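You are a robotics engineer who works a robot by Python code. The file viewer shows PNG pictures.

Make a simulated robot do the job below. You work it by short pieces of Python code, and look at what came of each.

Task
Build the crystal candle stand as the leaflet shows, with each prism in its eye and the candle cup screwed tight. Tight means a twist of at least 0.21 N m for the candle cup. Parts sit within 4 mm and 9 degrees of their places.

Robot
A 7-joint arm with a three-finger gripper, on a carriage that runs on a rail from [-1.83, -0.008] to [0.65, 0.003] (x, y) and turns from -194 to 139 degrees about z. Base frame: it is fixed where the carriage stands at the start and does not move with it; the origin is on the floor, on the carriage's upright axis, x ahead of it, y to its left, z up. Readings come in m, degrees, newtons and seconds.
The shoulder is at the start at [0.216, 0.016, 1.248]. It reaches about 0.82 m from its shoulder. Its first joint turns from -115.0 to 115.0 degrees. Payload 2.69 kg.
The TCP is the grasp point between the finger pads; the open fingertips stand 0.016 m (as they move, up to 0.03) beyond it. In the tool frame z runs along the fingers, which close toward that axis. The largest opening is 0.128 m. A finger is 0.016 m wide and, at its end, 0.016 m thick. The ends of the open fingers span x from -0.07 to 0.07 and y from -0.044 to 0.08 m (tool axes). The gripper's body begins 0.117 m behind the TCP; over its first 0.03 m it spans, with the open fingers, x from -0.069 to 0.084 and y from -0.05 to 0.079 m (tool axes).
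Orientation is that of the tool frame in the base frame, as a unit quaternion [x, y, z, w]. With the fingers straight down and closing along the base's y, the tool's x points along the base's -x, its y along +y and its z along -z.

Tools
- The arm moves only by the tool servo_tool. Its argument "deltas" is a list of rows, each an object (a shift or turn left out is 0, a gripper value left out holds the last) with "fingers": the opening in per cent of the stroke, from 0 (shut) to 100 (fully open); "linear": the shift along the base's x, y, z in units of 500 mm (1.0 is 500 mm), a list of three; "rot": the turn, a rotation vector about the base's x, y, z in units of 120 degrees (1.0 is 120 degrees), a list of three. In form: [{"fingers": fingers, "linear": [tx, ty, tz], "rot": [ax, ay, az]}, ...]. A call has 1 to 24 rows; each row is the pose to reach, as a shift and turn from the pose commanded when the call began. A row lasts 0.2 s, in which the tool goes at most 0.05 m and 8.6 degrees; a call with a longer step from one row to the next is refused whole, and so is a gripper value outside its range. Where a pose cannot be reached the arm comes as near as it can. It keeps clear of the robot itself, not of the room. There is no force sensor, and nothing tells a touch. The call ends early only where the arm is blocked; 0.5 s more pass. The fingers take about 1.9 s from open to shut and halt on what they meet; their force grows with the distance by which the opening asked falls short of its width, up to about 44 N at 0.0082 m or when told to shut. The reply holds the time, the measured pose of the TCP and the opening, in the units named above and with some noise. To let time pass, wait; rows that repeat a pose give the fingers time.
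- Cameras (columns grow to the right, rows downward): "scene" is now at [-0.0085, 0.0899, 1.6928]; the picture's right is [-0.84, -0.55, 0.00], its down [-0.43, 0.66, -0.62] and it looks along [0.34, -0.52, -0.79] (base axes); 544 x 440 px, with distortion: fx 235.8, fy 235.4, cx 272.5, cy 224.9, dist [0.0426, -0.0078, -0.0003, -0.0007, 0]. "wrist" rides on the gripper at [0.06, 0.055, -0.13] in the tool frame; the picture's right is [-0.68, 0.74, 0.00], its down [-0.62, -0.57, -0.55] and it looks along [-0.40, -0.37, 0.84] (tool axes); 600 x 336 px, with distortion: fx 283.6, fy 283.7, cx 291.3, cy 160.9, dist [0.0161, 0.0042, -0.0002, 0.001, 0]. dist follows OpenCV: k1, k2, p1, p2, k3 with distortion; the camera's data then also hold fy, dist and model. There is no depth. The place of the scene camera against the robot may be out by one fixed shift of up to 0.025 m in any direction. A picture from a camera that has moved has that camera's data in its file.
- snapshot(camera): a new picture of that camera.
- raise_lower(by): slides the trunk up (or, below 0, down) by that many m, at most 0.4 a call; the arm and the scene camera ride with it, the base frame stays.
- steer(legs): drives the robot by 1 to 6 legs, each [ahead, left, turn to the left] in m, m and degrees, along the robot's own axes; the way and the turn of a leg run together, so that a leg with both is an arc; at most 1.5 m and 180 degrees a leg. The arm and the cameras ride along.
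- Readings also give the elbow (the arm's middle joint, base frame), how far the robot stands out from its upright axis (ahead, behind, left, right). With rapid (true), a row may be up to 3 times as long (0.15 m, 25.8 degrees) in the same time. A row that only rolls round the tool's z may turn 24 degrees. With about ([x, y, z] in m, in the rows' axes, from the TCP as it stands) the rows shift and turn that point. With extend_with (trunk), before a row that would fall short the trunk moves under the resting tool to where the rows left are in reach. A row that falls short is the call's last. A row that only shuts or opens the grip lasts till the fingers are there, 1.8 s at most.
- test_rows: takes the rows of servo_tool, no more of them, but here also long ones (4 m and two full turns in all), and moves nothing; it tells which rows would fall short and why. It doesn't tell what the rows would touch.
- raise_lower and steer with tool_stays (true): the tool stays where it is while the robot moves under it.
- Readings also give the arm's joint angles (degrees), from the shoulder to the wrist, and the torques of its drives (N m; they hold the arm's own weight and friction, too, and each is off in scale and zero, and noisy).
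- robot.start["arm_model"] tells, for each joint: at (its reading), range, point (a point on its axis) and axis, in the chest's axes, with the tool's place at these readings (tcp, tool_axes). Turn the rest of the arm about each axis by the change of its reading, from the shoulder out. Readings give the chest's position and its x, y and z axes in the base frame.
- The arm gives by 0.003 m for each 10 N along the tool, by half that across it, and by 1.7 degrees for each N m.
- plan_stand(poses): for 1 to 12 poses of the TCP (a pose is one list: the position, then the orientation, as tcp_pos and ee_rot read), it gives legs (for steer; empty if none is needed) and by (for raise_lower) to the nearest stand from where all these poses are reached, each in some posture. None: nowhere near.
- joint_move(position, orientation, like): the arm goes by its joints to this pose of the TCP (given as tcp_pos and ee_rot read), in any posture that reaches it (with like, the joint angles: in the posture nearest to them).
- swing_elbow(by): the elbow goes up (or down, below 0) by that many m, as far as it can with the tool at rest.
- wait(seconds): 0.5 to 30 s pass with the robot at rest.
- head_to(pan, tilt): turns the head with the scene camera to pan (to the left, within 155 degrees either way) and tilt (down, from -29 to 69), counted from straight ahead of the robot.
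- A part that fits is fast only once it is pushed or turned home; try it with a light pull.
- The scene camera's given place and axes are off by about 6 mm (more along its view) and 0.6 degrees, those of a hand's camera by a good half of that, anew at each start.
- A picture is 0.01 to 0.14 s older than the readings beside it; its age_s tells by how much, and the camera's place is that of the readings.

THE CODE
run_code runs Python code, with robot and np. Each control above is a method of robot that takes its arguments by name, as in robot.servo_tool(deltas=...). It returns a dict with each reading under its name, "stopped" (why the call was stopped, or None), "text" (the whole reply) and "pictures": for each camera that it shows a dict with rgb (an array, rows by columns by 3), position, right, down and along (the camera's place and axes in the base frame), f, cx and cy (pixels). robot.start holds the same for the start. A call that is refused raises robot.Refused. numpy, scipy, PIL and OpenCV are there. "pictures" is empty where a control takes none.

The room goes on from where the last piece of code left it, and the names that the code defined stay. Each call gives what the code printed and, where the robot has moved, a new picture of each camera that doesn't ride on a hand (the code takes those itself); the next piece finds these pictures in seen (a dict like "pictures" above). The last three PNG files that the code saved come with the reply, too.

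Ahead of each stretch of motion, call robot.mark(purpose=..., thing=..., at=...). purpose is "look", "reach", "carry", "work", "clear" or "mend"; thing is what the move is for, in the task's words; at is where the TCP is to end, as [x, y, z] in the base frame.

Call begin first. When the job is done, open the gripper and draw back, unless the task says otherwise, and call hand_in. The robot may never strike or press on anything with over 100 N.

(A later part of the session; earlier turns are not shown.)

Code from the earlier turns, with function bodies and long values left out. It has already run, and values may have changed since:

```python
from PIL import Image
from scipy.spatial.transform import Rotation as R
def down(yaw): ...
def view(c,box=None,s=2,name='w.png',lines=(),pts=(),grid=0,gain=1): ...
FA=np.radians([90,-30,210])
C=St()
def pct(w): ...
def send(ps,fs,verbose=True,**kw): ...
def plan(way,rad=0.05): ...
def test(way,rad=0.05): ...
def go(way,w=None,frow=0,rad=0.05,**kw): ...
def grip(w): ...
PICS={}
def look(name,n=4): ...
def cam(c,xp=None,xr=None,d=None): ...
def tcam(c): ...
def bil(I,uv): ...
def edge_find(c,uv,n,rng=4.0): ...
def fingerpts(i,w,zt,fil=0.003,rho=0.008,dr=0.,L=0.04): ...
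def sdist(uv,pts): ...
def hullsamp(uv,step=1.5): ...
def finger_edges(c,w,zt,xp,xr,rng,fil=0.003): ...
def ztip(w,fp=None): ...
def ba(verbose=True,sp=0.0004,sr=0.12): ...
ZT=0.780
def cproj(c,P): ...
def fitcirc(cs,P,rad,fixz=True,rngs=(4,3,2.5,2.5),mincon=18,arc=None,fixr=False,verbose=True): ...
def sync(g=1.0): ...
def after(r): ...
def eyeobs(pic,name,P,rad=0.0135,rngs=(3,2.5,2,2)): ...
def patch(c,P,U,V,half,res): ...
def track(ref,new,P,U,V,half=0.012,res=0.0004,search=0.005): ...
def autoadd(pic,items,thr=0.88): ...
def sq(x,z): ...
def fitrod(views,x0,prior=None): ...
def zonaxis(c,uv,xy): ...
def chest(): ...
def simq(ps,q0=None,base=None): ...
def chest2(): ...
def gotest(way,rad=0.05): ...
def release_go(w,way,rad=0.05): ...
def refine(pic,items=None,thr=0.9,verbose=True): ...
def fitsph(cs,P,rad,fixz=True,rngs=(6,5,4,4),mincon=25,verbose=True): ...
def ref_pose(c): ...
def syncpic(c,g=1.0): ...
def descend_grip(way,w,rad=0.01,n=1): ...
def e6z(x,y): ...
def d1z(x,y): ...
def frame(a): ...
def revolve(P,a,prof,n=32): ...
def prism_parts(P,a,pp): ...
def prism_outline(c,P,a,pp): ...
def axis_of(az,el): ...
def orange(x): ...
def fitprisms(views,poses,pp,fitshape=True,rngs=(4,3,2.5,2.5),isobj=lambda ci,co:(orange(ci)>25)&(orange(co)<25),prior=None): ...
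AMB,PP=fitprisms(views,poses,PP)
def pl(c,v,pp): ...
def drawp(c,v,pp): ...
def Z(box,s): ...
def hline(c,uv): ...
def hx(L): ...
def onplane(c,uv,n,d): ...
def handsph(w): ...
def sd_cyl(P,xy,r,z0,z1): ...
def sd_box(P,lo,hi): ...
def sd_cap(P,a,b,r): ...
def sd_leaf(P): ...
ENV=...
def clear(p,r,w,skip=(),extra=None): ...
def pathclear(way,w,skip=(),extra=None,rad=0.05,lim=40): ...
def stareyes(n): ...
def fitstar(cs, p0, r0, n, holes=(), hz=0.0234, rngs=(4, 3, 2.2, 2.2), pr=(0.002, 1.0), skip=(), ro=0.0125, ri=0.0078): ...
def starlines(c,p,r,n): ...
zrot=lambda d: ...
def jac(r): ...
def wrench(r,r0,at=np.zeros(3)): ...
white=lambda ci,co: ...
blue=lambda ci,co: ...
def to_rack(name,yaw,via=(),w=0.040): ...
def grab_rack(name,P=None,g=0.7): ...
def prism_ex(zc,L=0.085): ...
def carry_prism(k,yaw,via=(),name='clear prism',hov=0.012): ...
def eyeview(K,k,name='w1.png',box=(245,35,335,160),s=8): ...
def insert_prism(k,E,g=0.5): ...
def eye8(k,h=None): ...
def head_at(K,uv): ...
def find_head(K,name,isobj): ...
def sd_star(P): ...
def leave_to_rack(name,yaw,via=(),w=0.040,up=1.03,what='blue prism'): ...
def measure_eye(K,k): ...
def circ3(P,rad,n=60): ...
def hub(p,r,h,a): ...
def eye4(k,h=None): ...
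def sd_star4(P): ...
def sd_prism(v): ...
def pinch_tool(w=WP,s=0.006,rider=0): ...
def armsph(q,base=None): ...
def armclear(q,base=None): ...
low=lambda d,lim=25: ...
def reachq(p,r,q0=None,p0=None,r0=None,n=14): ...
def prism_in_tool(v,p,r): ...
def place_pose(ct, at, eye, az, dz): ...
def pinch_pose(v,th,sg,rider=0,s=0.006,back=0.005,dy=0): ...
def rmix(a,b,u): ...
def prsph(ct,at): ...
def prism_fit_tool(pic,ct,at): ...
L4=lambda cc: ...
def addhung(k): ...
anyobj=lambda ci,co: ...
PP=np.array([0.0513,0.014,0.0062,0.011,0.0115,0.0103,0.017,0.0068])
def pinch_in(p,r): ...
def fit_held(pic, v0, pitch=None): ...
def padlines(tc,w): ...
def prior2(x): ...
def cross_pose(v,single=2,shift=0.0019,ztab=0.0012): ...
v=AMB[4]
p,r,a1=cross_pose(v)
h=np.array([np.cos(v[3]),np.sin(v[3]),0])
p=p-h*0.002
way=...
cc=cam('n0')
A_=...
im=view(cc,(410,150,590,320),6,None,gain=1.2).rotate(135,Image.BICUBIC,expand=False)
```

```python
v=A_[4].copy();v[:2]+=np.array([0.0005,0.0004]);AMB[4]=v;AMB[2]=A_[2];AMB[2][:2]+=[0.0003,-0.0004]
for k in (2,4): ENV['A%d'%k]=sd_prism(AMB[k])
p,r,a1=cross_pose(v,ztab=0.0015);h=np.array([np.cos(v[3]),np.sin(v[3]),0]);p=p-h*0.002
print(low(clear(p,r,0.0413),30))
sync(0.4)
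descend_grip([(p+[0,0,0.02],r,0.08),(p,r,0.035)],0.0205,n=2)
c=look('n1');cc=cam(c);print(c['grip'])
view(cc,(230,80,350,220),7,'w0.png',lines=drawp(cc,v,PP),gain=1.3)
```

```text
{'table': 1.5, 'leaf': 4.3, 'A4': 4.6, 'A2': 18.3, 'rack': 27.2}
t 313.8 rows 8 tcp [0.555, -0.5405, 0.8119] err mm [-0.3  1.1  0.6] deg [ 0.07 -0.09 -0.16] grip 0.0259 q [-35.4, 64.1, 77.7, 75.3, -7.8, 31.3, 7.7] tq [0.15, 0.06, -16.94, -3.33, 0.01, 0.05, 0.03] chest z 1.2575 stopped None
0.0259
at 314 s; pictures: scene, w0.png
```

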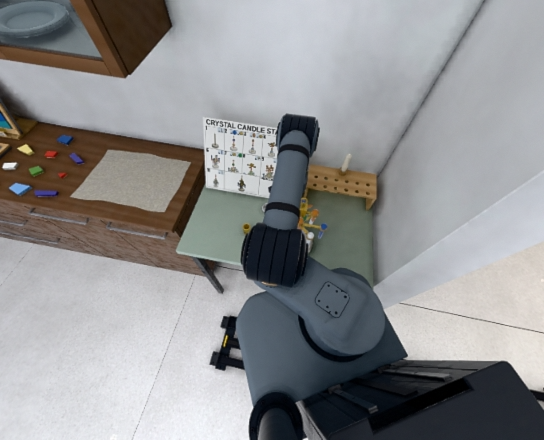

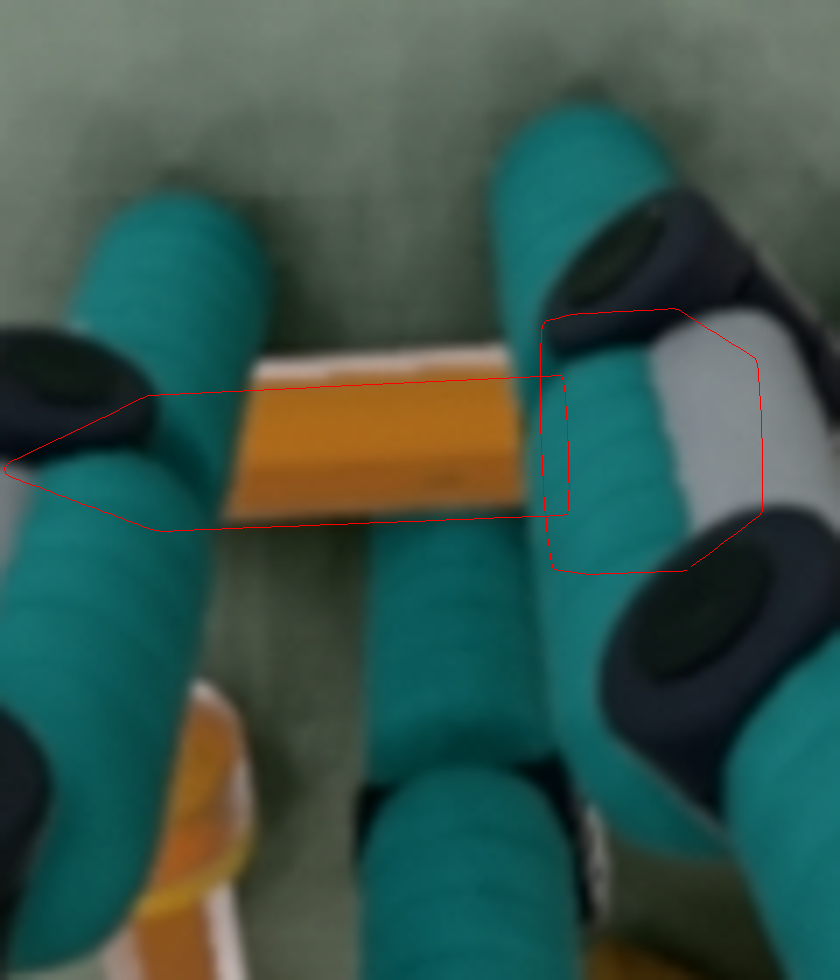

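```python
c=PICS['n1'];v=AMB[4].copy();v[:2]+=np.array([0.0008,0.0006]);v[4]=np.radians(-6)
ENV.pop('A4',None)
ctx,atx=prism_in_tool(v,c['tcp'],c['rot'])
for xy,az in (((0.80,-0.45),45),((0.78,-0.46),60),((0.78,-0.46),30),((0.77,-0.47),75),((0.79,-0.44),20),((0.415,-0.495),45)):
    vv=np.r_[xy,0.7905,np.radians(az),np.radians(-6)]
    rl=R.from_rotvec([0,0,vv[3]-v[3]])*C.r;pl=vv[:3]-rl.apply(ctx);pl[2]=C.p[2]
    ql,ok=reachq(pl,rl)
    for th in (32,40):
        p,r=pinch_pose(vv,th,0,1,back=0.006,s=0.0068);q,ok2=reachq(p,r,ql,pl,rl);ct,at=prism_in_tool(vv,p,r)
        pp_,rp_=place_pose(ct,at,eye4(0),5,0.01);q2,ok3=reachq(pp_,rp_,q,p+[0,0,0.2],r)
        print(xy,az,th,ql,ok,low(clear(pl,rl,0.042),30),'|',q,ok2,low(clear(p,r,0.04),30),low(armclear(q),50),'|',q2,ok3)
```

```text
(0.8, -0.45) 45 32 [-57.  53.  84.  58. -12.  45. 120.] True {'table': 1.4} | [-33.  44.  92.  48.  14.  70.  52.] True {'table': -0.5} {} | [-75.  71.  56.  89. -71.  87. 153.] True
(0.8, -0.45) 45 40 [-57.  53.  84.  58. -12.  45. 120.] True {'table': 1.4} | [-22.  35.  98.  41.  15.  80.  46.] True {'table': -1.1} {} | [-77.  76.  50.  93. -65.  79. 152.] True
(0.78, -0.46) 60 32 [-56.  55.  83.  62. -11.  42. 103.] True {'table': 1.4} | [-17.  23.  97.  37.   3.  82.  44.] True {'table': -0.5} {} | [-72.  67.  55.  92. -71.  86. 156.] True
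(0.78, -0.46) 60 40 [-56.  55.  83.  62. -11.  42. 103.] True {'table': 1.4} | [  2.   2. 106.  21.   4.  95.  43.] False {'table': -1.1, 'leaf': 7.8} {'leaf': 32, 'rod': 45} | [-46.  37.  41. 116. -62.  69. 168.] True
(0.78, -0.46) 30 32 [-57.  56.  84.  57. -12.  45. 132.] True {'table': 1.4} | [-44.  62.  90.  54.  21.  63.  56.] True {'table': -0.5} {} | [-78.  73.  57.  87. -72.  88. 152.] True
(0.78, -0.46) 30 40 [-57.  56.  84.  57. -12.  45. 132.] True {'table': 1.4} | [-37.  58.  95.  49.  23.  72.  48.] True {'table': -1.1} {} | [-81.  80.  52.  89. -66.  81. 149.] True
(0.77, -0.47) 75 32 [-55.  55.  82.  64. -10.  40.  87.] True {'table': 1.4} | [  2.  -2. 107.  12.  -9. 101.  37.] False {'table': -0.5, 'leaf': 23.6} {'leaf': 49, 'rod': 49} | [  69. -108.   82.   29.  -92.  159.  113.] True
(0.77, -0.47) 75 40 [-55.  55.  82.  64. -10.  40.  87.] True {'table': 1.4} | [ -0.   3. 104.  21.  -6. 102.  32.] False {'leaf': -17.4, 'table': -1.1} {'leaf': 40} | [-58.  53.  44. 109. -64.  72. 163.] True
(0.79, -0.44) 20 32 [-60.  58.  84.  58. -11.  44. 143.] True {'table': 1.4} | [-59.  78.  89.  57.  28.  57.  61.] True {'table': -0.5, 'cup': 14.9} {} | [-80.  75.  58.  85. -72.  89. 150.] True
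(0.79, -0.44) 20 40 [-60.  58.  84.  58. -11.  44. 143.] True {'table': 1.4} | [-55.  78.  94.  53.  31.  66.  52.] True {'table': -1.1, 'cup': 12.7} {} | [-85.  84.  53.  85. -66.  83. 147.] True
(0.415, -0.495) 45 32 [-41.  88.  76.  82.  -6.  26.  74.] True {'table': 1.4, 'star8': 15.9, 'marble': 27.3} | [ 4. 48. 89. 56. -9. 77. 22.] True {'table': -0.5, 'rack': 16.8} {} | [-74.  69.  56.  91. -71.  86. 154.] True
(0.415, -0.495) 45 40 [-41.  88.  76.  82.  -6.  26.  74.] True {'table': 1.4, 'star8': 15.9, 'marble': 27.3} | [ 18.  32.  97.  44. -11.  92.  18.] True {'table': -1.1, 'rack': 2.6} {'wall': 48} | [-73.  71.  49.  97. -65.  77. 154.] True
at 314 s; pictures: none, as the robot has not moved
```

```python
vv=np.r_[0.785,-0.458,0.7905,np.radians(36),np.radians(-6)]
rl=R.from_rotvec([0,0,vv[3]-v[3]])*C.r;pl=vv[:3]-rl.apply(ctx);pl[2]=C.p[2]
way=[(C.p+[0.003,0.006,0.05],C.r,0.1,0.025),(np.array([0.67,-0.505,0.885]),rmix(C.r,rl,0.5),0.22,0.05),(pl+[0,0,0.04],rl,0.2,0.02),(pl+[0,0,0.008],rl,0.08,0.003),(pl+[0,0,0.0003],rl,0.03)]
print(pathclear(way,0.026,extra=prsph(ctx,atx),skip=('table',)));gotest(way)
robot.mark(purpose='carry',thing='amber prism',at=list(pl))
go(way)
c=look('n2');print(c['grip'])
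view(cam(c),None,2,'w0.png',lines=drawp(cam(c),vv,PP),gain=1.1)
```

```text
{'leaf': 2.0, 'A2': 18.9, 'star8': 30.3, 'rack': 33.8, 'dish': 38.2}
t 317.7 rows 17 tcp [0.7999, -0.4559, 0.8113] err mm [-0.2  0.3 -0.3] deg [ 0.11 -0.02  0.2 ] grip 0.0259 q [-55.8, 54.3, 82.9, 59.4, -11.4, 43.7, 126.7] tq [0.58, -0.16, -17.97, -4.31, -0.08, 0.02, 0.04] chest z 1.2546 stopped None
0.0259
at 318 s; pictures: scene, w0.png
```

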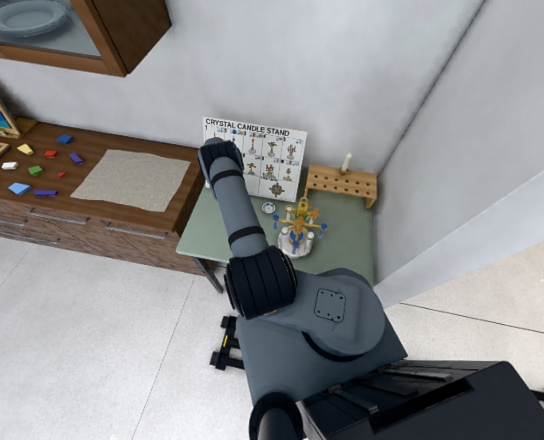

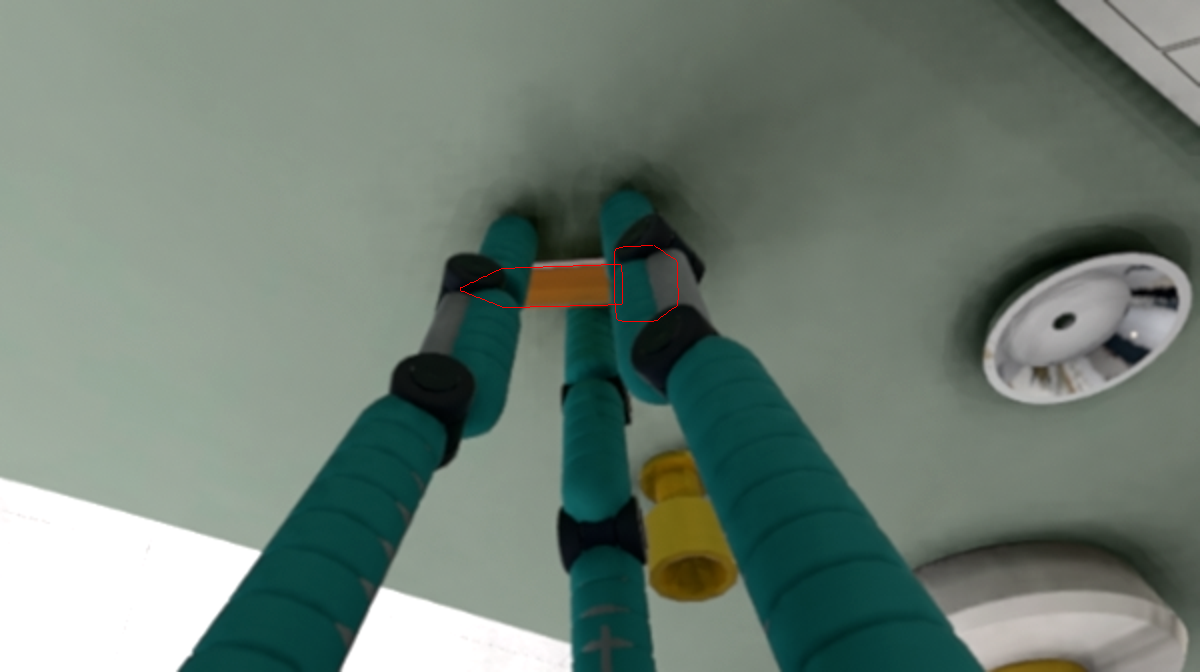

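```python
ENV['A4']=sd_prism(vv)
p,r=pinch_pose(vv,37,0,1,back=0.006,s=0.0068);zt_=r.apply([0,0,1.]);pre=p-zt_*0.035
way=[(C.p+[0,0,0.045],C.r,0.1,0.012),(pre+[0,0,0.004],r,0.15)]
print(pathclear(way,0.042));gotest(way)
robot.mark(purpose='reach',thing='amber prism',at=list(p))
ps=[(C.p,C.r)]*2+plan(way);send(ps,[pct(0.042)]*len(ps))
c=look('n3');cc=cam(c)
A_,_=fitprisms({4:[cc]},{4:vv.copy()},PP,fitshape=False,rngs=(5,3,2,2),prior=lambda x:[(x[2]-0.7905)/0.0001,(x[4]+0.105)/0.004])
print(A_[4][:3],np.degrees(A_[4][3:]))
view(cc,None,2,'w0.png',lines=drawp(cc,A_[4],PP),gain=1.1)
```

```text
{'table': 1.7, 'A4': 4.0}
t 320.8 rows 11 tcp [0.7587, -0.477, 0.849] err mm [-0.5 -0.3  1.9] deg [-0.07  0.02 -0.09] grip 0.0419 q [-33.5, 53.6, 87.8, 53.8, 16.9, 73.6, 48.2] tq [0.41, 0.33, -17.52, -3.22, 0.5, 1.2, 0.02] chest z 1.2567 stopped None
rms 0.45 151 shape mm [51.3 14.   6.2 11.  11.5 10.3 17.   6.8]
[ 0.7879 -0.4567  0.7905] [38.552  -6.0315]
at 321 s; pictures: scene, w0.png
```

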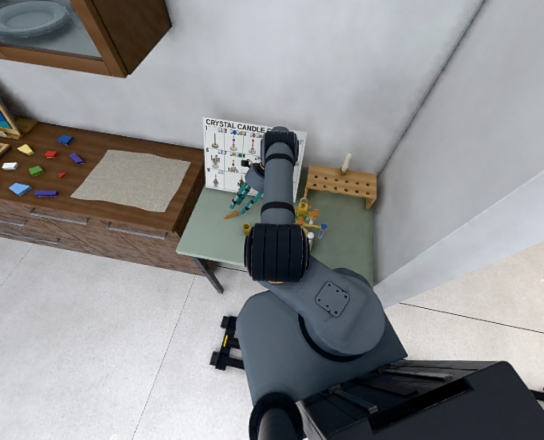

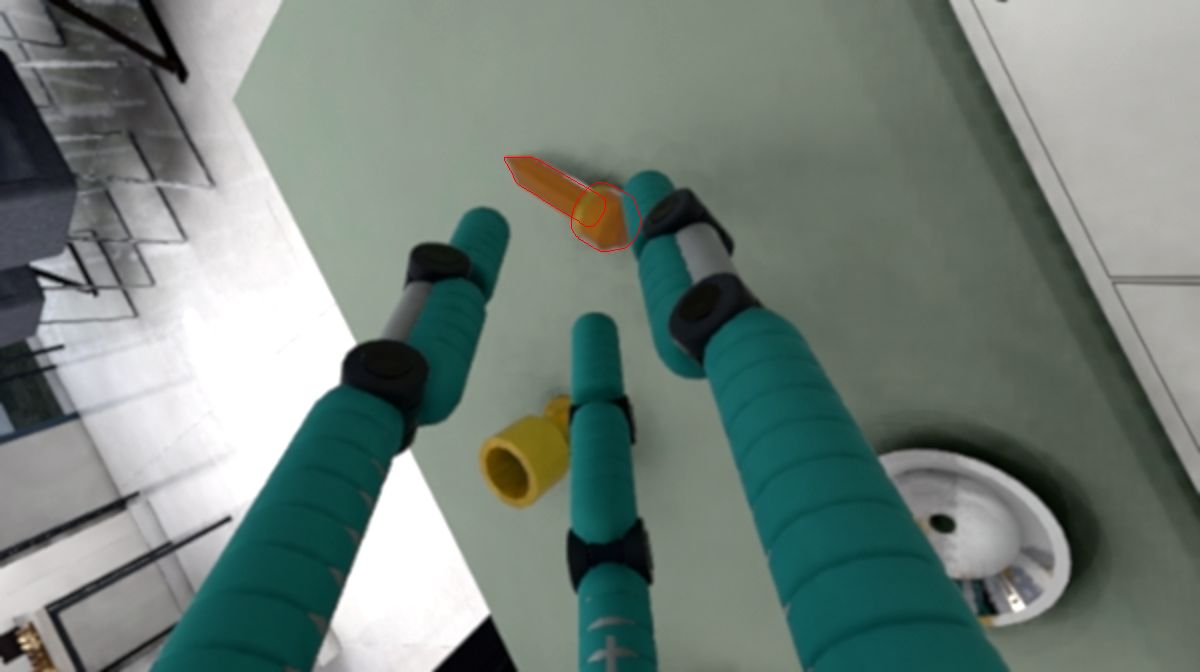

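```python
ims=[view(cc,(240,65,340,140),8,None,lines=drawp(cc,A_[4],PP),gain=1.3),view(cc,(240,65,340,140),8,None,gain=1.3)]
im=Image.new('RGB',(1600,600));im.paste(ims[0],(0,0));im.paste(ims[1],(800,0));im.save('w.png')
```

```text
at 321 s; pictures: w.png
```

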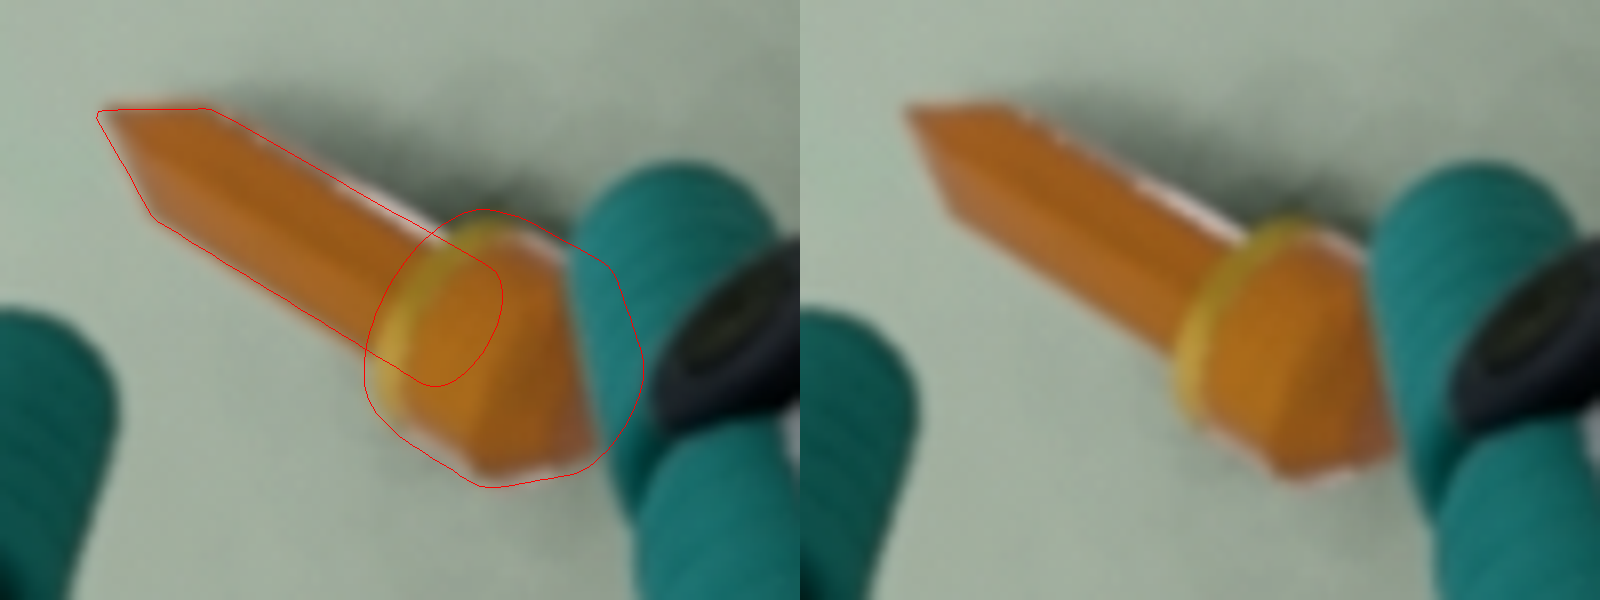

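```python
v=A_[4].copy();v[:3]-=axis_of(*v[3:])*[1,1,0]*0.0008;ENV['A4']=sd_prism(v)
p,r=pinch_pose(v,37,0,1,back=0.006,s=0.0068);print(low(clear(p,r,0.0273)))
sync(0.5)
pinch_in(p,r)
c=look('n4');cc=cam(c);print(c['grip'])
v2=fit_held('n4',v);print(v2[:3],np.degrees(v2[3:]))
ct,at=prism_in_tool(v2,c['tcp'],c['rot']);print(ct,at,np.degrees(np.arccos(at[2])), 'head centre vs pinch',(ct-at*0.006-pinch_tool(c['grip'],0.0068,1))*1e3)
vt=np.r_[ct,np.arctan2(at[1],at[0]),np.arcsin(at[2])]
tc=tcam(c)
ims=[view(tc,(225,65,350,185),7,None,lines=drawp(tc,vt,PP)+padlines(tc,c['grip']+0.0006),gain=1.3),view(tc,(225,65,350,185),7,None,gain=1.3)]
im=Image.new('RGB',(1750,840));im.paste(ims[0],(0,0));im.paste(ims[1],(875,0));im.save('w.png')
```

```text
{'A4': -0.7, 'table': 1.6}
t 323.3 rows 10 tcp [0.778, -0.4636, 0.8152] err mm [-0.9  0.3  0. ] deg [ 0.22 -0.01  0.22] grip 0.0269 q [-30.6, 46.8, 94.2, 48.2, 17.9, 72.8, 48.7] tq [0.0, -0.05, -17.21, -3.76, 0.63, 1.23, -0.01] chest z 1.2566 stopped None
0.0269
rms 0.25 77 shape mm [51.3 14.   6.2 11.  11.5 10.3 17.   6.8]
[ 0.7882 -0.4577  0.7905] [39.7807 -6.0435]
[-0.004   0.0044  0.0267] [ 0.6227 -0.3794  0.6843] 46.8161128547135 head centre vs pinch [1.5915 1.3144 0.4693]
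at 323 s; pictures: scene, w.png
```

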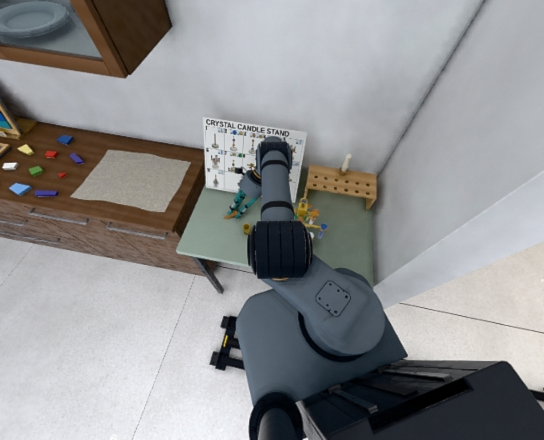

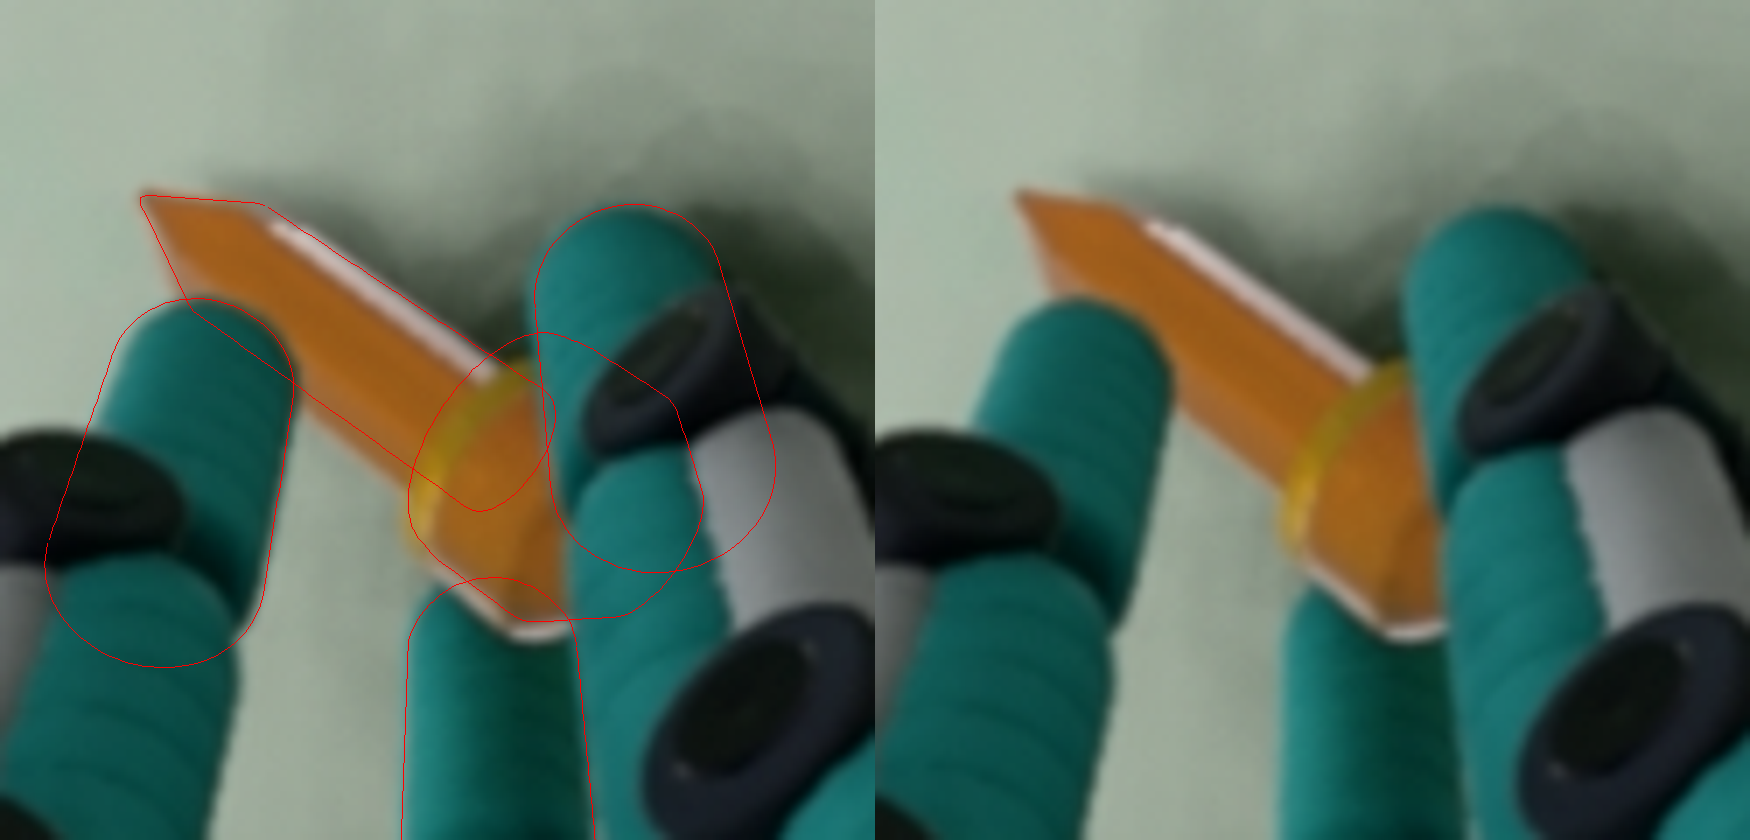

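```python
tipt=ct+at*0.0513;ct=ct+np.array([-0.0008,-0.0009,0]);at=(tipt-ct)/np.linalg.norm(tipt-ct)
vt=np.r_[ct,np.arctan2(at[1],at[0]),np.arcsin(at[2])];ENV.pop('A4')
AZ=5
for dz in (0.025,0.02,0.015,0.01,0.005,0.002):
    pp_,rp_=place_pose(ct,at,eye4(0),AZ,dz);print(dz,low(clear(pp_,rp_,0.027),15),low(clear(pp_,rp_,0.036),15))
pp_,rp_=place_pose(ct,at,eye4(0),AZ,0.063)
way=[(C.p+[0,0,0.06],C.r,0.12,0.03),(np.array([0.73,-0.42,1.06]),rmix(C.r,rp_,0.55),0.25,0.07),(pp_+[0.04,0.0,0.02],rmix(C.r,rp_,0.96),0.2,0.025),(pp_,rp_,0.1)]
print(pathclear(way,0.027,extra=prsph(ct,at)));gotest(way+[(pp_-[0,0,0.055],rp_)])
o=simq(plan(way));print(o[-1],[low(armclear(q),60) for q,k in o])
robot.mark(purpose='carry',thing='amber prism',at=list(pp_-[0,0,0.045]))
go(way)
c=look('n5');tc=tcam(c);cc=cam(c);print(c['grip'])
view(cc,None,2,'w0.png',lines=L4(cc))
view(tc,(175,20,365,185),5,'w.png',lines=drawp(tc,vt,PP)+L4(cc),gain=1.2)
```

```text
0.025 {'star4': 5.7} {'star4': 5.1}
0.02 {'star4': 2.4} {'star4': 2.7}
0.015 {'star4': 0.1} {'star4': 2.7}
0.01 {'star4': 0.2} {'star4': 4.4}
0.005 {'star4': 3.3} {'star4': 6.7}
0.002 {'star4': 1.0} {'star4': 4.4}
{'table': -1.5, 'star4': 8.5, 'ring2': 18.4, 'rod': 27.4, 'green': 37.5}
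(array([-73.,  70.,  43.,  95., -68.,  87., 146.]), True) [{}, {}, {}, {}, {}, {}, {}, {}, {}, {}, {}, {}, {}, {}, {}, {}]
t 327.0 rows 16 tcp [0.5727, -0.3754, 1.1002] err mm [0.6 0.3 0.2] deg [ 0.17  0.11 -0.08] grip 0.0269 q [-72.6, 69.8, 43.2, 94.8, -68.2, 87.9, 145.5] tq [0.55, 0.23, -14.32, -3.83, -0.78, 0.7, 0.05] chest z 1.2543 stopped None
0.0269
at 327 s; pictures: scene, w0.png, w.png
```

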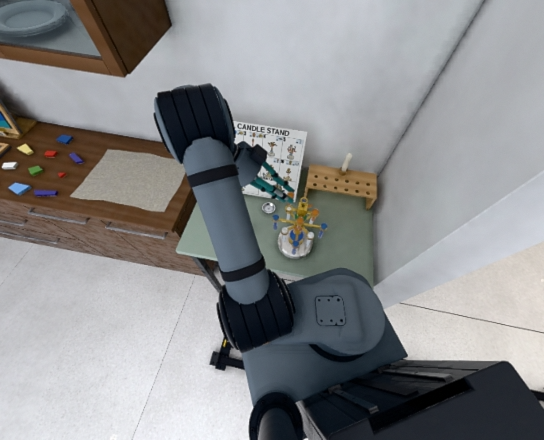

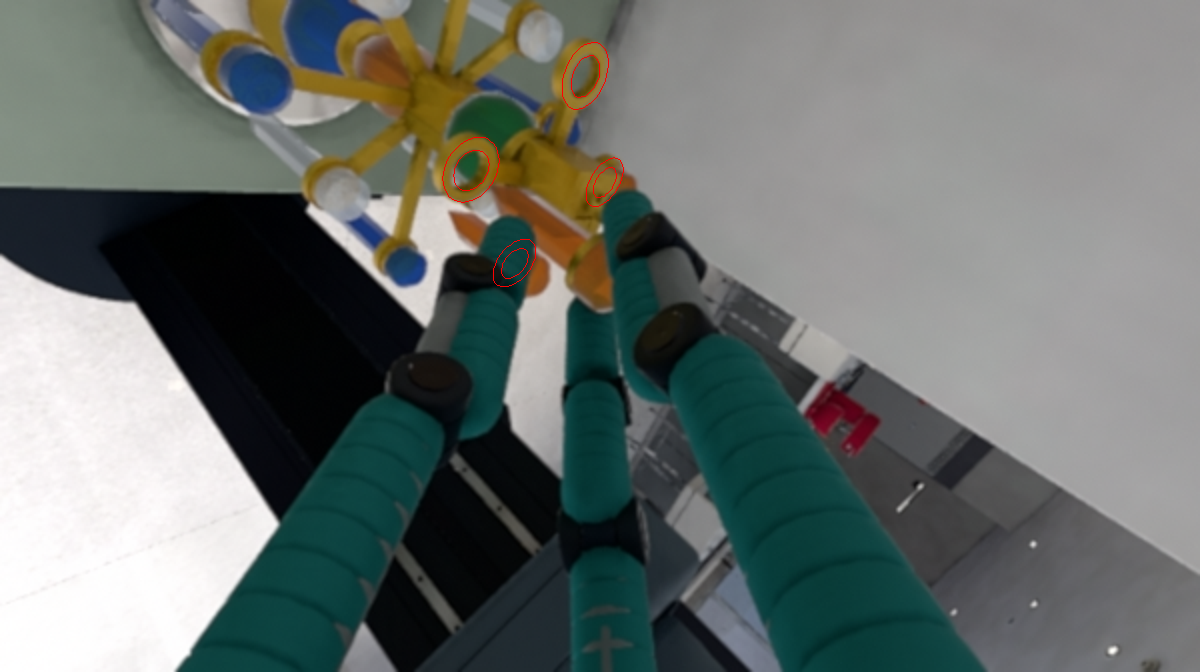

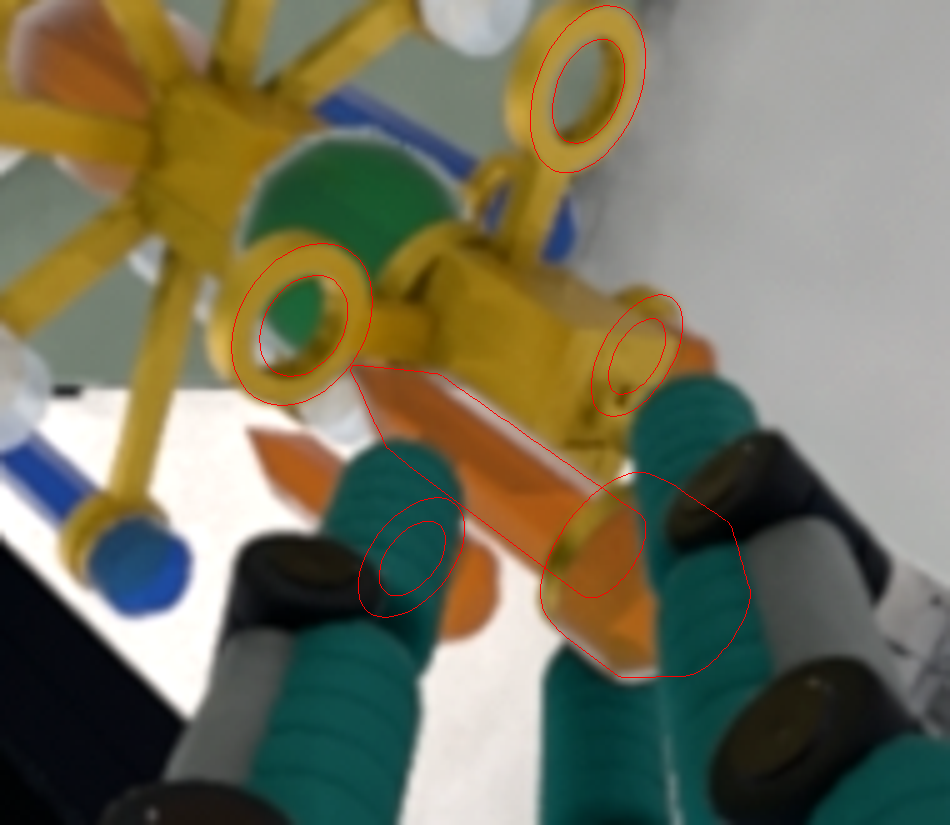

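```python
sync(0.4)
pq,_=place_pose(ct,at,eye4(0),AZ,0.020)
r0=C.last
rr=go([(pq+[0,0,0.033],rp_,0.04),(pq,rp_,0.04)],rad=0.004)
c=look('n6');tc=tcam(c);cc=cam(c);print(c['grip'],wrench(rr,r0))
view(tc,(175,20,365,185),5,'w.png',lines=drawp(tc,vt,PP)+L4(cc),gain=1.2)
```

```text
t 328.6 rows 6 tcp [0.5725, -0.376, 1.0564] err mm [ 0.4 -0.3 -0.6] deg [0.13 0.24 0.05] grip 0.0269 q [-73.6, 70.9, 49.4, 94.4, -67.6, 82.4, 151.8] tq [-0.16, 0.09, -15.37, -3.27, -0.64, 0.78, 0.02] chest z 1.2543 stopped None
0.0269 [-0.6535 -0.9084 -0.7347  0.0057  0.0069 -0.0573]
at 329 s; pictures: scene, w.png
```

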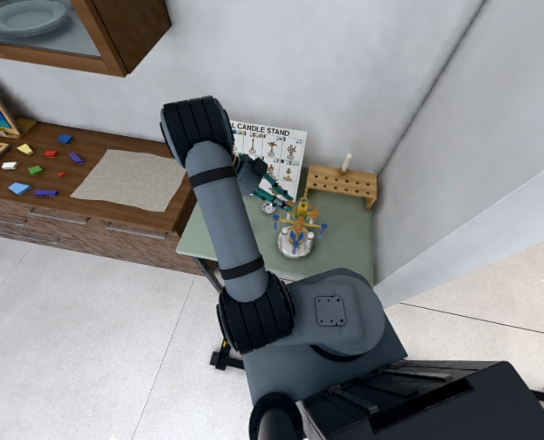

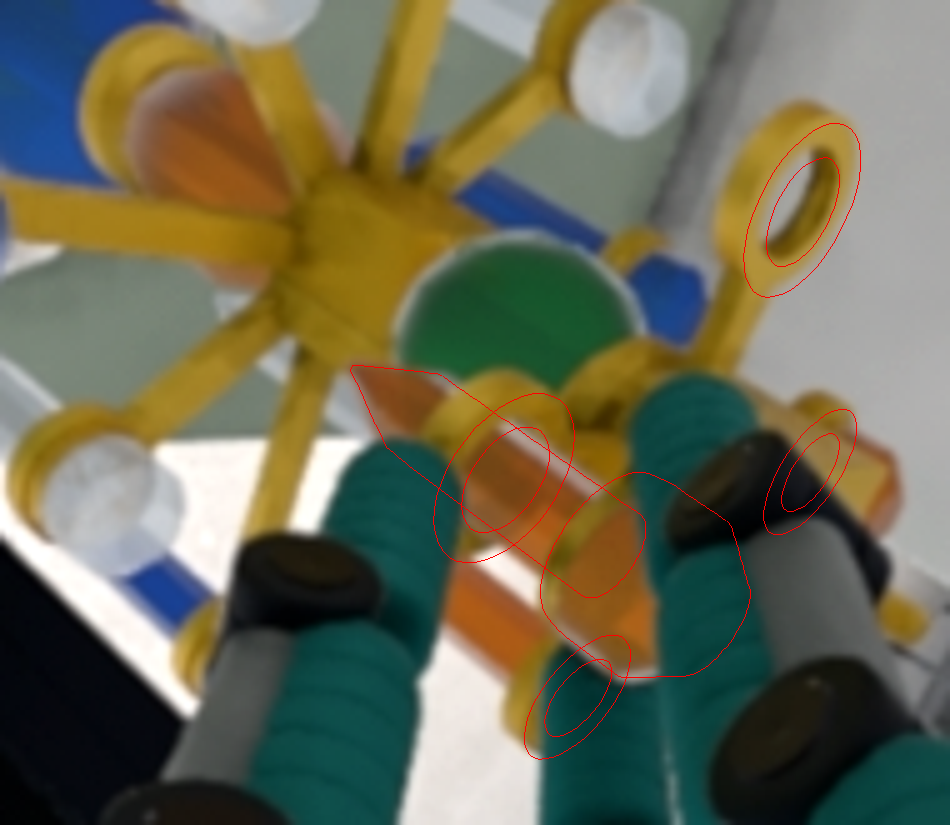

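```python
zt_=C.r.apply([0,0,1.]);pb=C.p-zt_*0.04+[0,0,0.006]
gotest([(pb,C.r,0.1)])
robot.mark(purpose='clear',thing='amber prism',at=list(pb))
up=plan([(pb,C.r,0.1)])
send([(C.p,C.r)]*2+up,[pct(0.037)]*(2+len(up)))
c=look('n7');cc=cam(c);addhung(0)
vh=np.r_[eye4(0),0,-np.pi/2]
view(cc,(175,0,365,175),5,'w.png',lines=drawp(cc,vh,PP)+L4(cc),gain=1.2)
v=AMB[2].copy();v[2]=0.7905;v[4]=np.radians(-6)
for rider in (2,0):
  for th,sg,dy in ((30,0,0),(30,-4,0),(30,-4,-4),(30,-6,-4),(33,-4,-5),(36,-4,-5),(40,-4,-6),(27,-4,-4),(33,-7,-5)):
    p,r=pinch_pose(v,th,sg,rider,dy=dy,back=0.006,s=0.0062);zt_=r.apply([0,0,1.])
    print(rider,th,sg,dy,p.round(4),reachq(p,r),low(clear(p,r,0.0273),30),low(clear(p-zt_*0.014,r,0.042),30))
```

```text
t 330.4 rows 6 tcp [0.601, -0.3727, 1.0889] err mm [-0.2  0.4 -1.3] deg [ 0.1  -0.01 -0.17] grip 0.0373 q [-71.4, 64.8, 46.2, 91.1, -66.9, 90.7, 146.0] tq [0.77, -0.24, -15.19, -3.86, -0.84, 0.82, -0.02] chest z 1.2542 stopped None
2 30 0 0 [ 0.5031 -0.5436  0.8161] (array([-48.,  69.,  79.,  86., -98.,  31., 111.]), True) {'A2': -0.7, 'table': 2.5, 'star8': 5.1, 'leaf': 23.1, 'H0': 27.4, 'rack': 27.9} {'star8': 5.0, 'A2': 8.1, 'table': 12.0, 'leaf': 17.2, 'rack': 28.0}
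2 30 -4 0 [ 0.5041 -0.545   0.8161] (array([-43.,  62.,  79.,  85., -89.,  33., 102.]), True) {'A2': -0.7, 'table': 1.2, 'star8': 13.6, 'leaf': 22.1, 'rack': 26.9} {'A2': 8.1, 'table': 10.3, 'star8': 14.0, 'leaf': 16.2, 'rack': 26.2}
2 30 -4 -4 [ 0.5041 -0.5452  0.8161] (array([-41.,  59.,  80.,  83., -84.,  35.,  99.]), True) {'A2': -0.7, 'table': 1.2, 'star8': 18.1, 'leaf': 20.2, 'rack': 28.5} {'A2': 8.1, 'table': 10.3, 'leaf': 15.9, 'star8': 18.9, 'rack': 27.8}
2 30 -6 -4 [ 0.5046 -0.5459  0.816 ] (array([-39.,  56.,  80.,  82., -80.,  37.,  94.]), True) {'A2': -0.7, 'table': 0.6, 'leaf': 19.1, 'star8': 22.4, 'rack': 27.0} {'A2': 8.1, 'table': 9.4, 'leaf': 15.5, 'star8': 23.5, 'rack': 25.8}
2 33 -4 -5 [ 0.5052 -0.5446  0.8159] (array([-43.,  59.,  81.,  82., -86.,  39., 102.]), True) {'A2': -0.7, 'table': 1.0, 'leaf': 19.7, 'star8': 21.4, 'rack': 29.0} {'A2': 8.1, 'table': 9.6, 'leaf': 15.7, 'star8': 22.2, 'rack': 28.9}
2 36 -4 -5 [ 0.5063 -0.5439  0.8157] (array([-44.,  59.,  83.,  81., -89.,  42., 104.]), True) {'A2': -0.7, 'table': 0.9, 'leaf': 19.7, 'star8': 24.8, 'rack': 28.9} {'A2': 8.1, 'table': 8.9, 'leaf': 15.4, 'star8': 22.7, 'rack': 29.7}
2 40 -4 -6 [ 0.5078 -0.5431  0.8153] (array([-45.,  57.,  85.,  78., -91.,  47., 106.]), True) {'A2': -0.7, 'table': 0.7, 'leaf': 19.1, 'rack': 28.6} {'table': 8.0, 'A2': 8.1, 'leaf': 15.2, 'star8': 25.0}
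2 27 -4 -4 [ 0.503  -0.5459  0.8161] (array([-39.,  58.,  78.,  85., -79.,  32.,  96.]), True) {'A2': -0.7, 'table': 1.4, 'star8': 16.3, 'leaf': 20.2, 'rack': 27.2} {'A2': 8.1, 'table': 11.0, 'leaf': 16.1, 'star8': 17.0, 'rack': 26.0}
2 33 -7 -5 [ 0.5059 -0.5457  0.8158] (array([-39.,  55.,  82.,  80., -81.,  42.,  95.]), True) {'A2': -0.7, 'table': 0.1, 'leaf': 18.1, 'star8': 27.5, 'rack': 27.7} {'A2': 8.1, 'table': 8.3, 'leaf': 15.1, 'star8': 25.2, 'rack': 26.7}
0 30 0 0 [ 0.5031 -0.5436  0.8161] (array([-83., 105.,  95.,  38., -55.,  47., 172.]), True) {'star8': -0.9, 'A2': -0.7, 'table': 2.5, 'leaf': 23.1, 'H0': 27.4, 'rack': 27.9} {'star8': 5.0, 'A2': 8.1, 'table': 12.0, 'leaf': 17.2, 'rack': 28.0, 'star4': 29.7}
0 30 -4 0 [ 0.5041 -0.545   0.8161] (array([-76.,  97.,  94.,  42., -58.,  49., 172.]), True) {'A2': -0.7, 'table': 1.2, 'star8': 7.7, 'leaf': 22.1, 'rack': 26.9} {'A2': 8.1, 'table': 10.3, 'star8': 14.0, 'leaf': 16.2, 'rack': 26.2}
0 30 -4 -4 [ 0.5041 -0.5452  0.8161] (array([-74.,  94.,  95.,  39., -57.,  53., 172.]), True) {'A2': -0.7, 'table': 1.2, 'star8': 13.2, 'leaf': 20.2, 'rack': 28.5} {'A2': 8.1, 'table': 10.3, 'leaf': 15.9, 'star8': 18.9, 'rack': 27.8}
0 30 -6 -4 [ 0.5046 -0.5459  0.816 ] (array([-70.,  90.,  94.,  41., -58.,  54., 172.]), True) {'A2': -0.7, 'table': 0.6, 'star8': 18.1, 'leaf': 19.1, 'rack': 27.0} {'A2': 8.1, 'table': 9.4, 'leaf': 15.5, 'star8': 23.5, 'rack': 25.8}
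0 33 -4 -5 [ 0.5052 -0.5446  0.8159] (array([-76.,  95.,  99.,  32., -60.,  58., 172.]), True) {'A2': -0.7, 'table': 1.0, 'leaf': 19.7, 'star8': 19.8, 'rack': 29.0} {'A2': 8.1, 'table': 9.6, 'leaf': 15.7, 'star8': 22.2, 'rack': 28.9}
0 36 -4 -5 [ 0.5063 -0.5439  0.8157] (array([-78.,  95., 103.,  25., -63.,  62., 172.]), True) {'A2': -0.7, 'table': 0.9, 'leaf': 19.7, 'star8': 20.1, 'rack': 28.9} {'A2': 8.1, 'table': 8.9, 'leaf': 15.4, 'star8': 19.9, 'rack': 29.7}
0 40 -4 -6 [ 0.5078 -0.5431  0.8153] (array([-77.,  93., 108.,  17., -67.,  67., 172.]), True) {'A2': -0.7, 'table': 0.7, 'star8': 18.3, 'leaf': 19.1, 'rack': 28.6} {'table': 8.0, 'A2': 8.1, 'leaf': 15.2, 'star8': 19.8}
0 27 -4 -4 [ 0.503  -0.5459  0.8161] (array([-69.,  92.,  91.,  46., -54.,  49., 172.]), True) {'A2': -0.7, 'table': 1.4, 'star8': 9.9, 'leaf': 20.2, 'rack': 27.2} {'A2': 8.1, 'table': 11.0, 'leaf': 16.1, 'star8': 17.0, 'rack': 26.0}
0 33 -7 -5 [ 0.5059 -0.5457  0.8158] (array([-70.,  89.,  98.,  35., -61.,  59., 172.]), True) {'A2': -0.7, 'table': 0.1, 'leaf': 18.1, 'star8': 26.1, 'rack': 27.7} {'A2': 8.1, 'table': 8.3, 'leaf': 15.1, 'star8': 25.2, 'rack': 26.7}
at 330 s; pictures: scene, w.png
```

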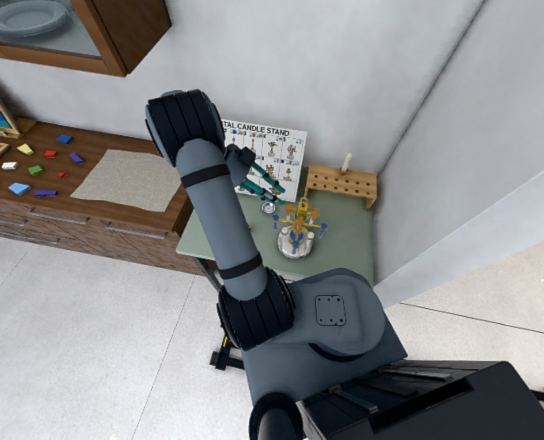

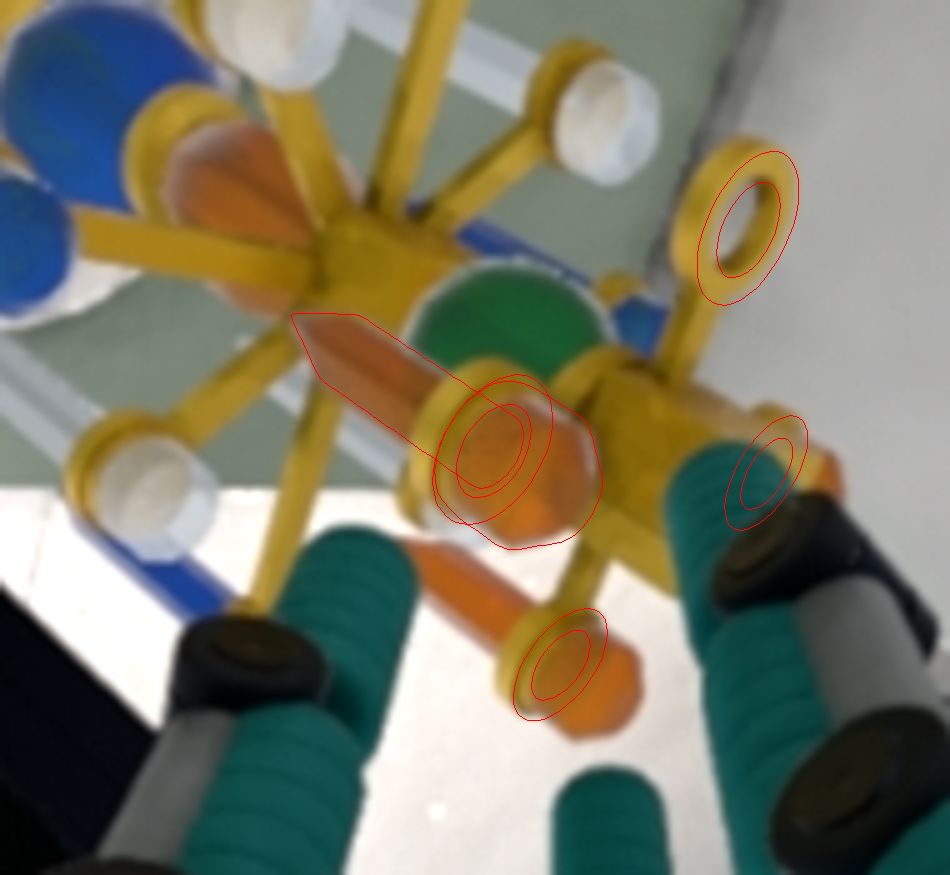

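```python
p,r=pinch_pose(v,35,-3,2,dy=-3,back=0.006,s=0.0065);zt_=r.apply([0,0,1.]);pre=p-zt_*0.04
way=[(np.array([0.635,-0.47,1.04]),rmix(C.r,r,0.55),0.25,0.05),(pre+[0.045,0.008,0.07],rmix(C.r,r,0.98),0.25,0.04),(pre,r,0.15)]
pc=pathclear(way,0.042);print(pc);gotest(way+[(p,r)])
o=simq(plan(way));ac=[low(armclear(q),60) for q,k in o];print(o[-1],ac)
assert min(pc.values())>12
robot.mark(purpose='reach',thing='amber prism',at=list(p))
go(way,w=0.042,frow=2)
c=look('o0');cc=cam(c)
A_,_=fitprisms({2:[cc,cam('n0'),cam('l6'),cam('l4')]},{2:v.copy()},PP,fitshape=False,rngs=(3,2,2),prior=lambda x:[(x[2]-0.7905)/0.0001,(x[4]+0.105)/0.004])
print(A_[2][:3],np.degrees(A_[2][3:]),(A_[2]-v)[:3]*1e3)
view(cc,None,2,'w0.png',gain=1.1)
ims=[view(cc,(245,60,335,140),8,None,lines=drawp(cc,A_[2],PP),gain=1.3),view(cc,(245,60,335,140),8,None,gain=1.3)]
im=Image.new('RGB',(1440,640));im.paste(ims[0],(0,0));im.paste(ims[1],(720,0));im.save('w.png')
```

```text
{'star8': 19.7, 'A2': 26.4, 'leaf': 26.9, 'H0': 28.2, 'table': 30.6, 'rack': 36.3}
(array([-52.,  66.,  76.,  85., -87.,  41., 102.]), True) [{}, {}, {}, {}, {}, {}, {}, {}, {}, {}, {}, {}, {}, {}, {}]
t 333.9 rows 15 tcp [0.5258, -0.5335, 0.8476] err mm [ 0.1 -0.9 -0.7] deg [-0.06  0.11 -0.38] grip 0.042 q [-50.7, 64.7, 76.6, 85.2, -87.2, 41.0, 102.5] tq [-0.67, 0.32, -16.6, -3.44, -0.4, 0.83, 0.06] chest z 1.2543 stopped None
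rms 1.01 374 shape mm [51.3 14.   6.2 11.  11.5 10.3 17.   6.8]
[ 0.4964 -0.5491  0.7887] [-144.7925   -5.2905] [-0.1107 -0.735  -1.7895]
at 334 s; pictures: scene, w0.png, w.png
```

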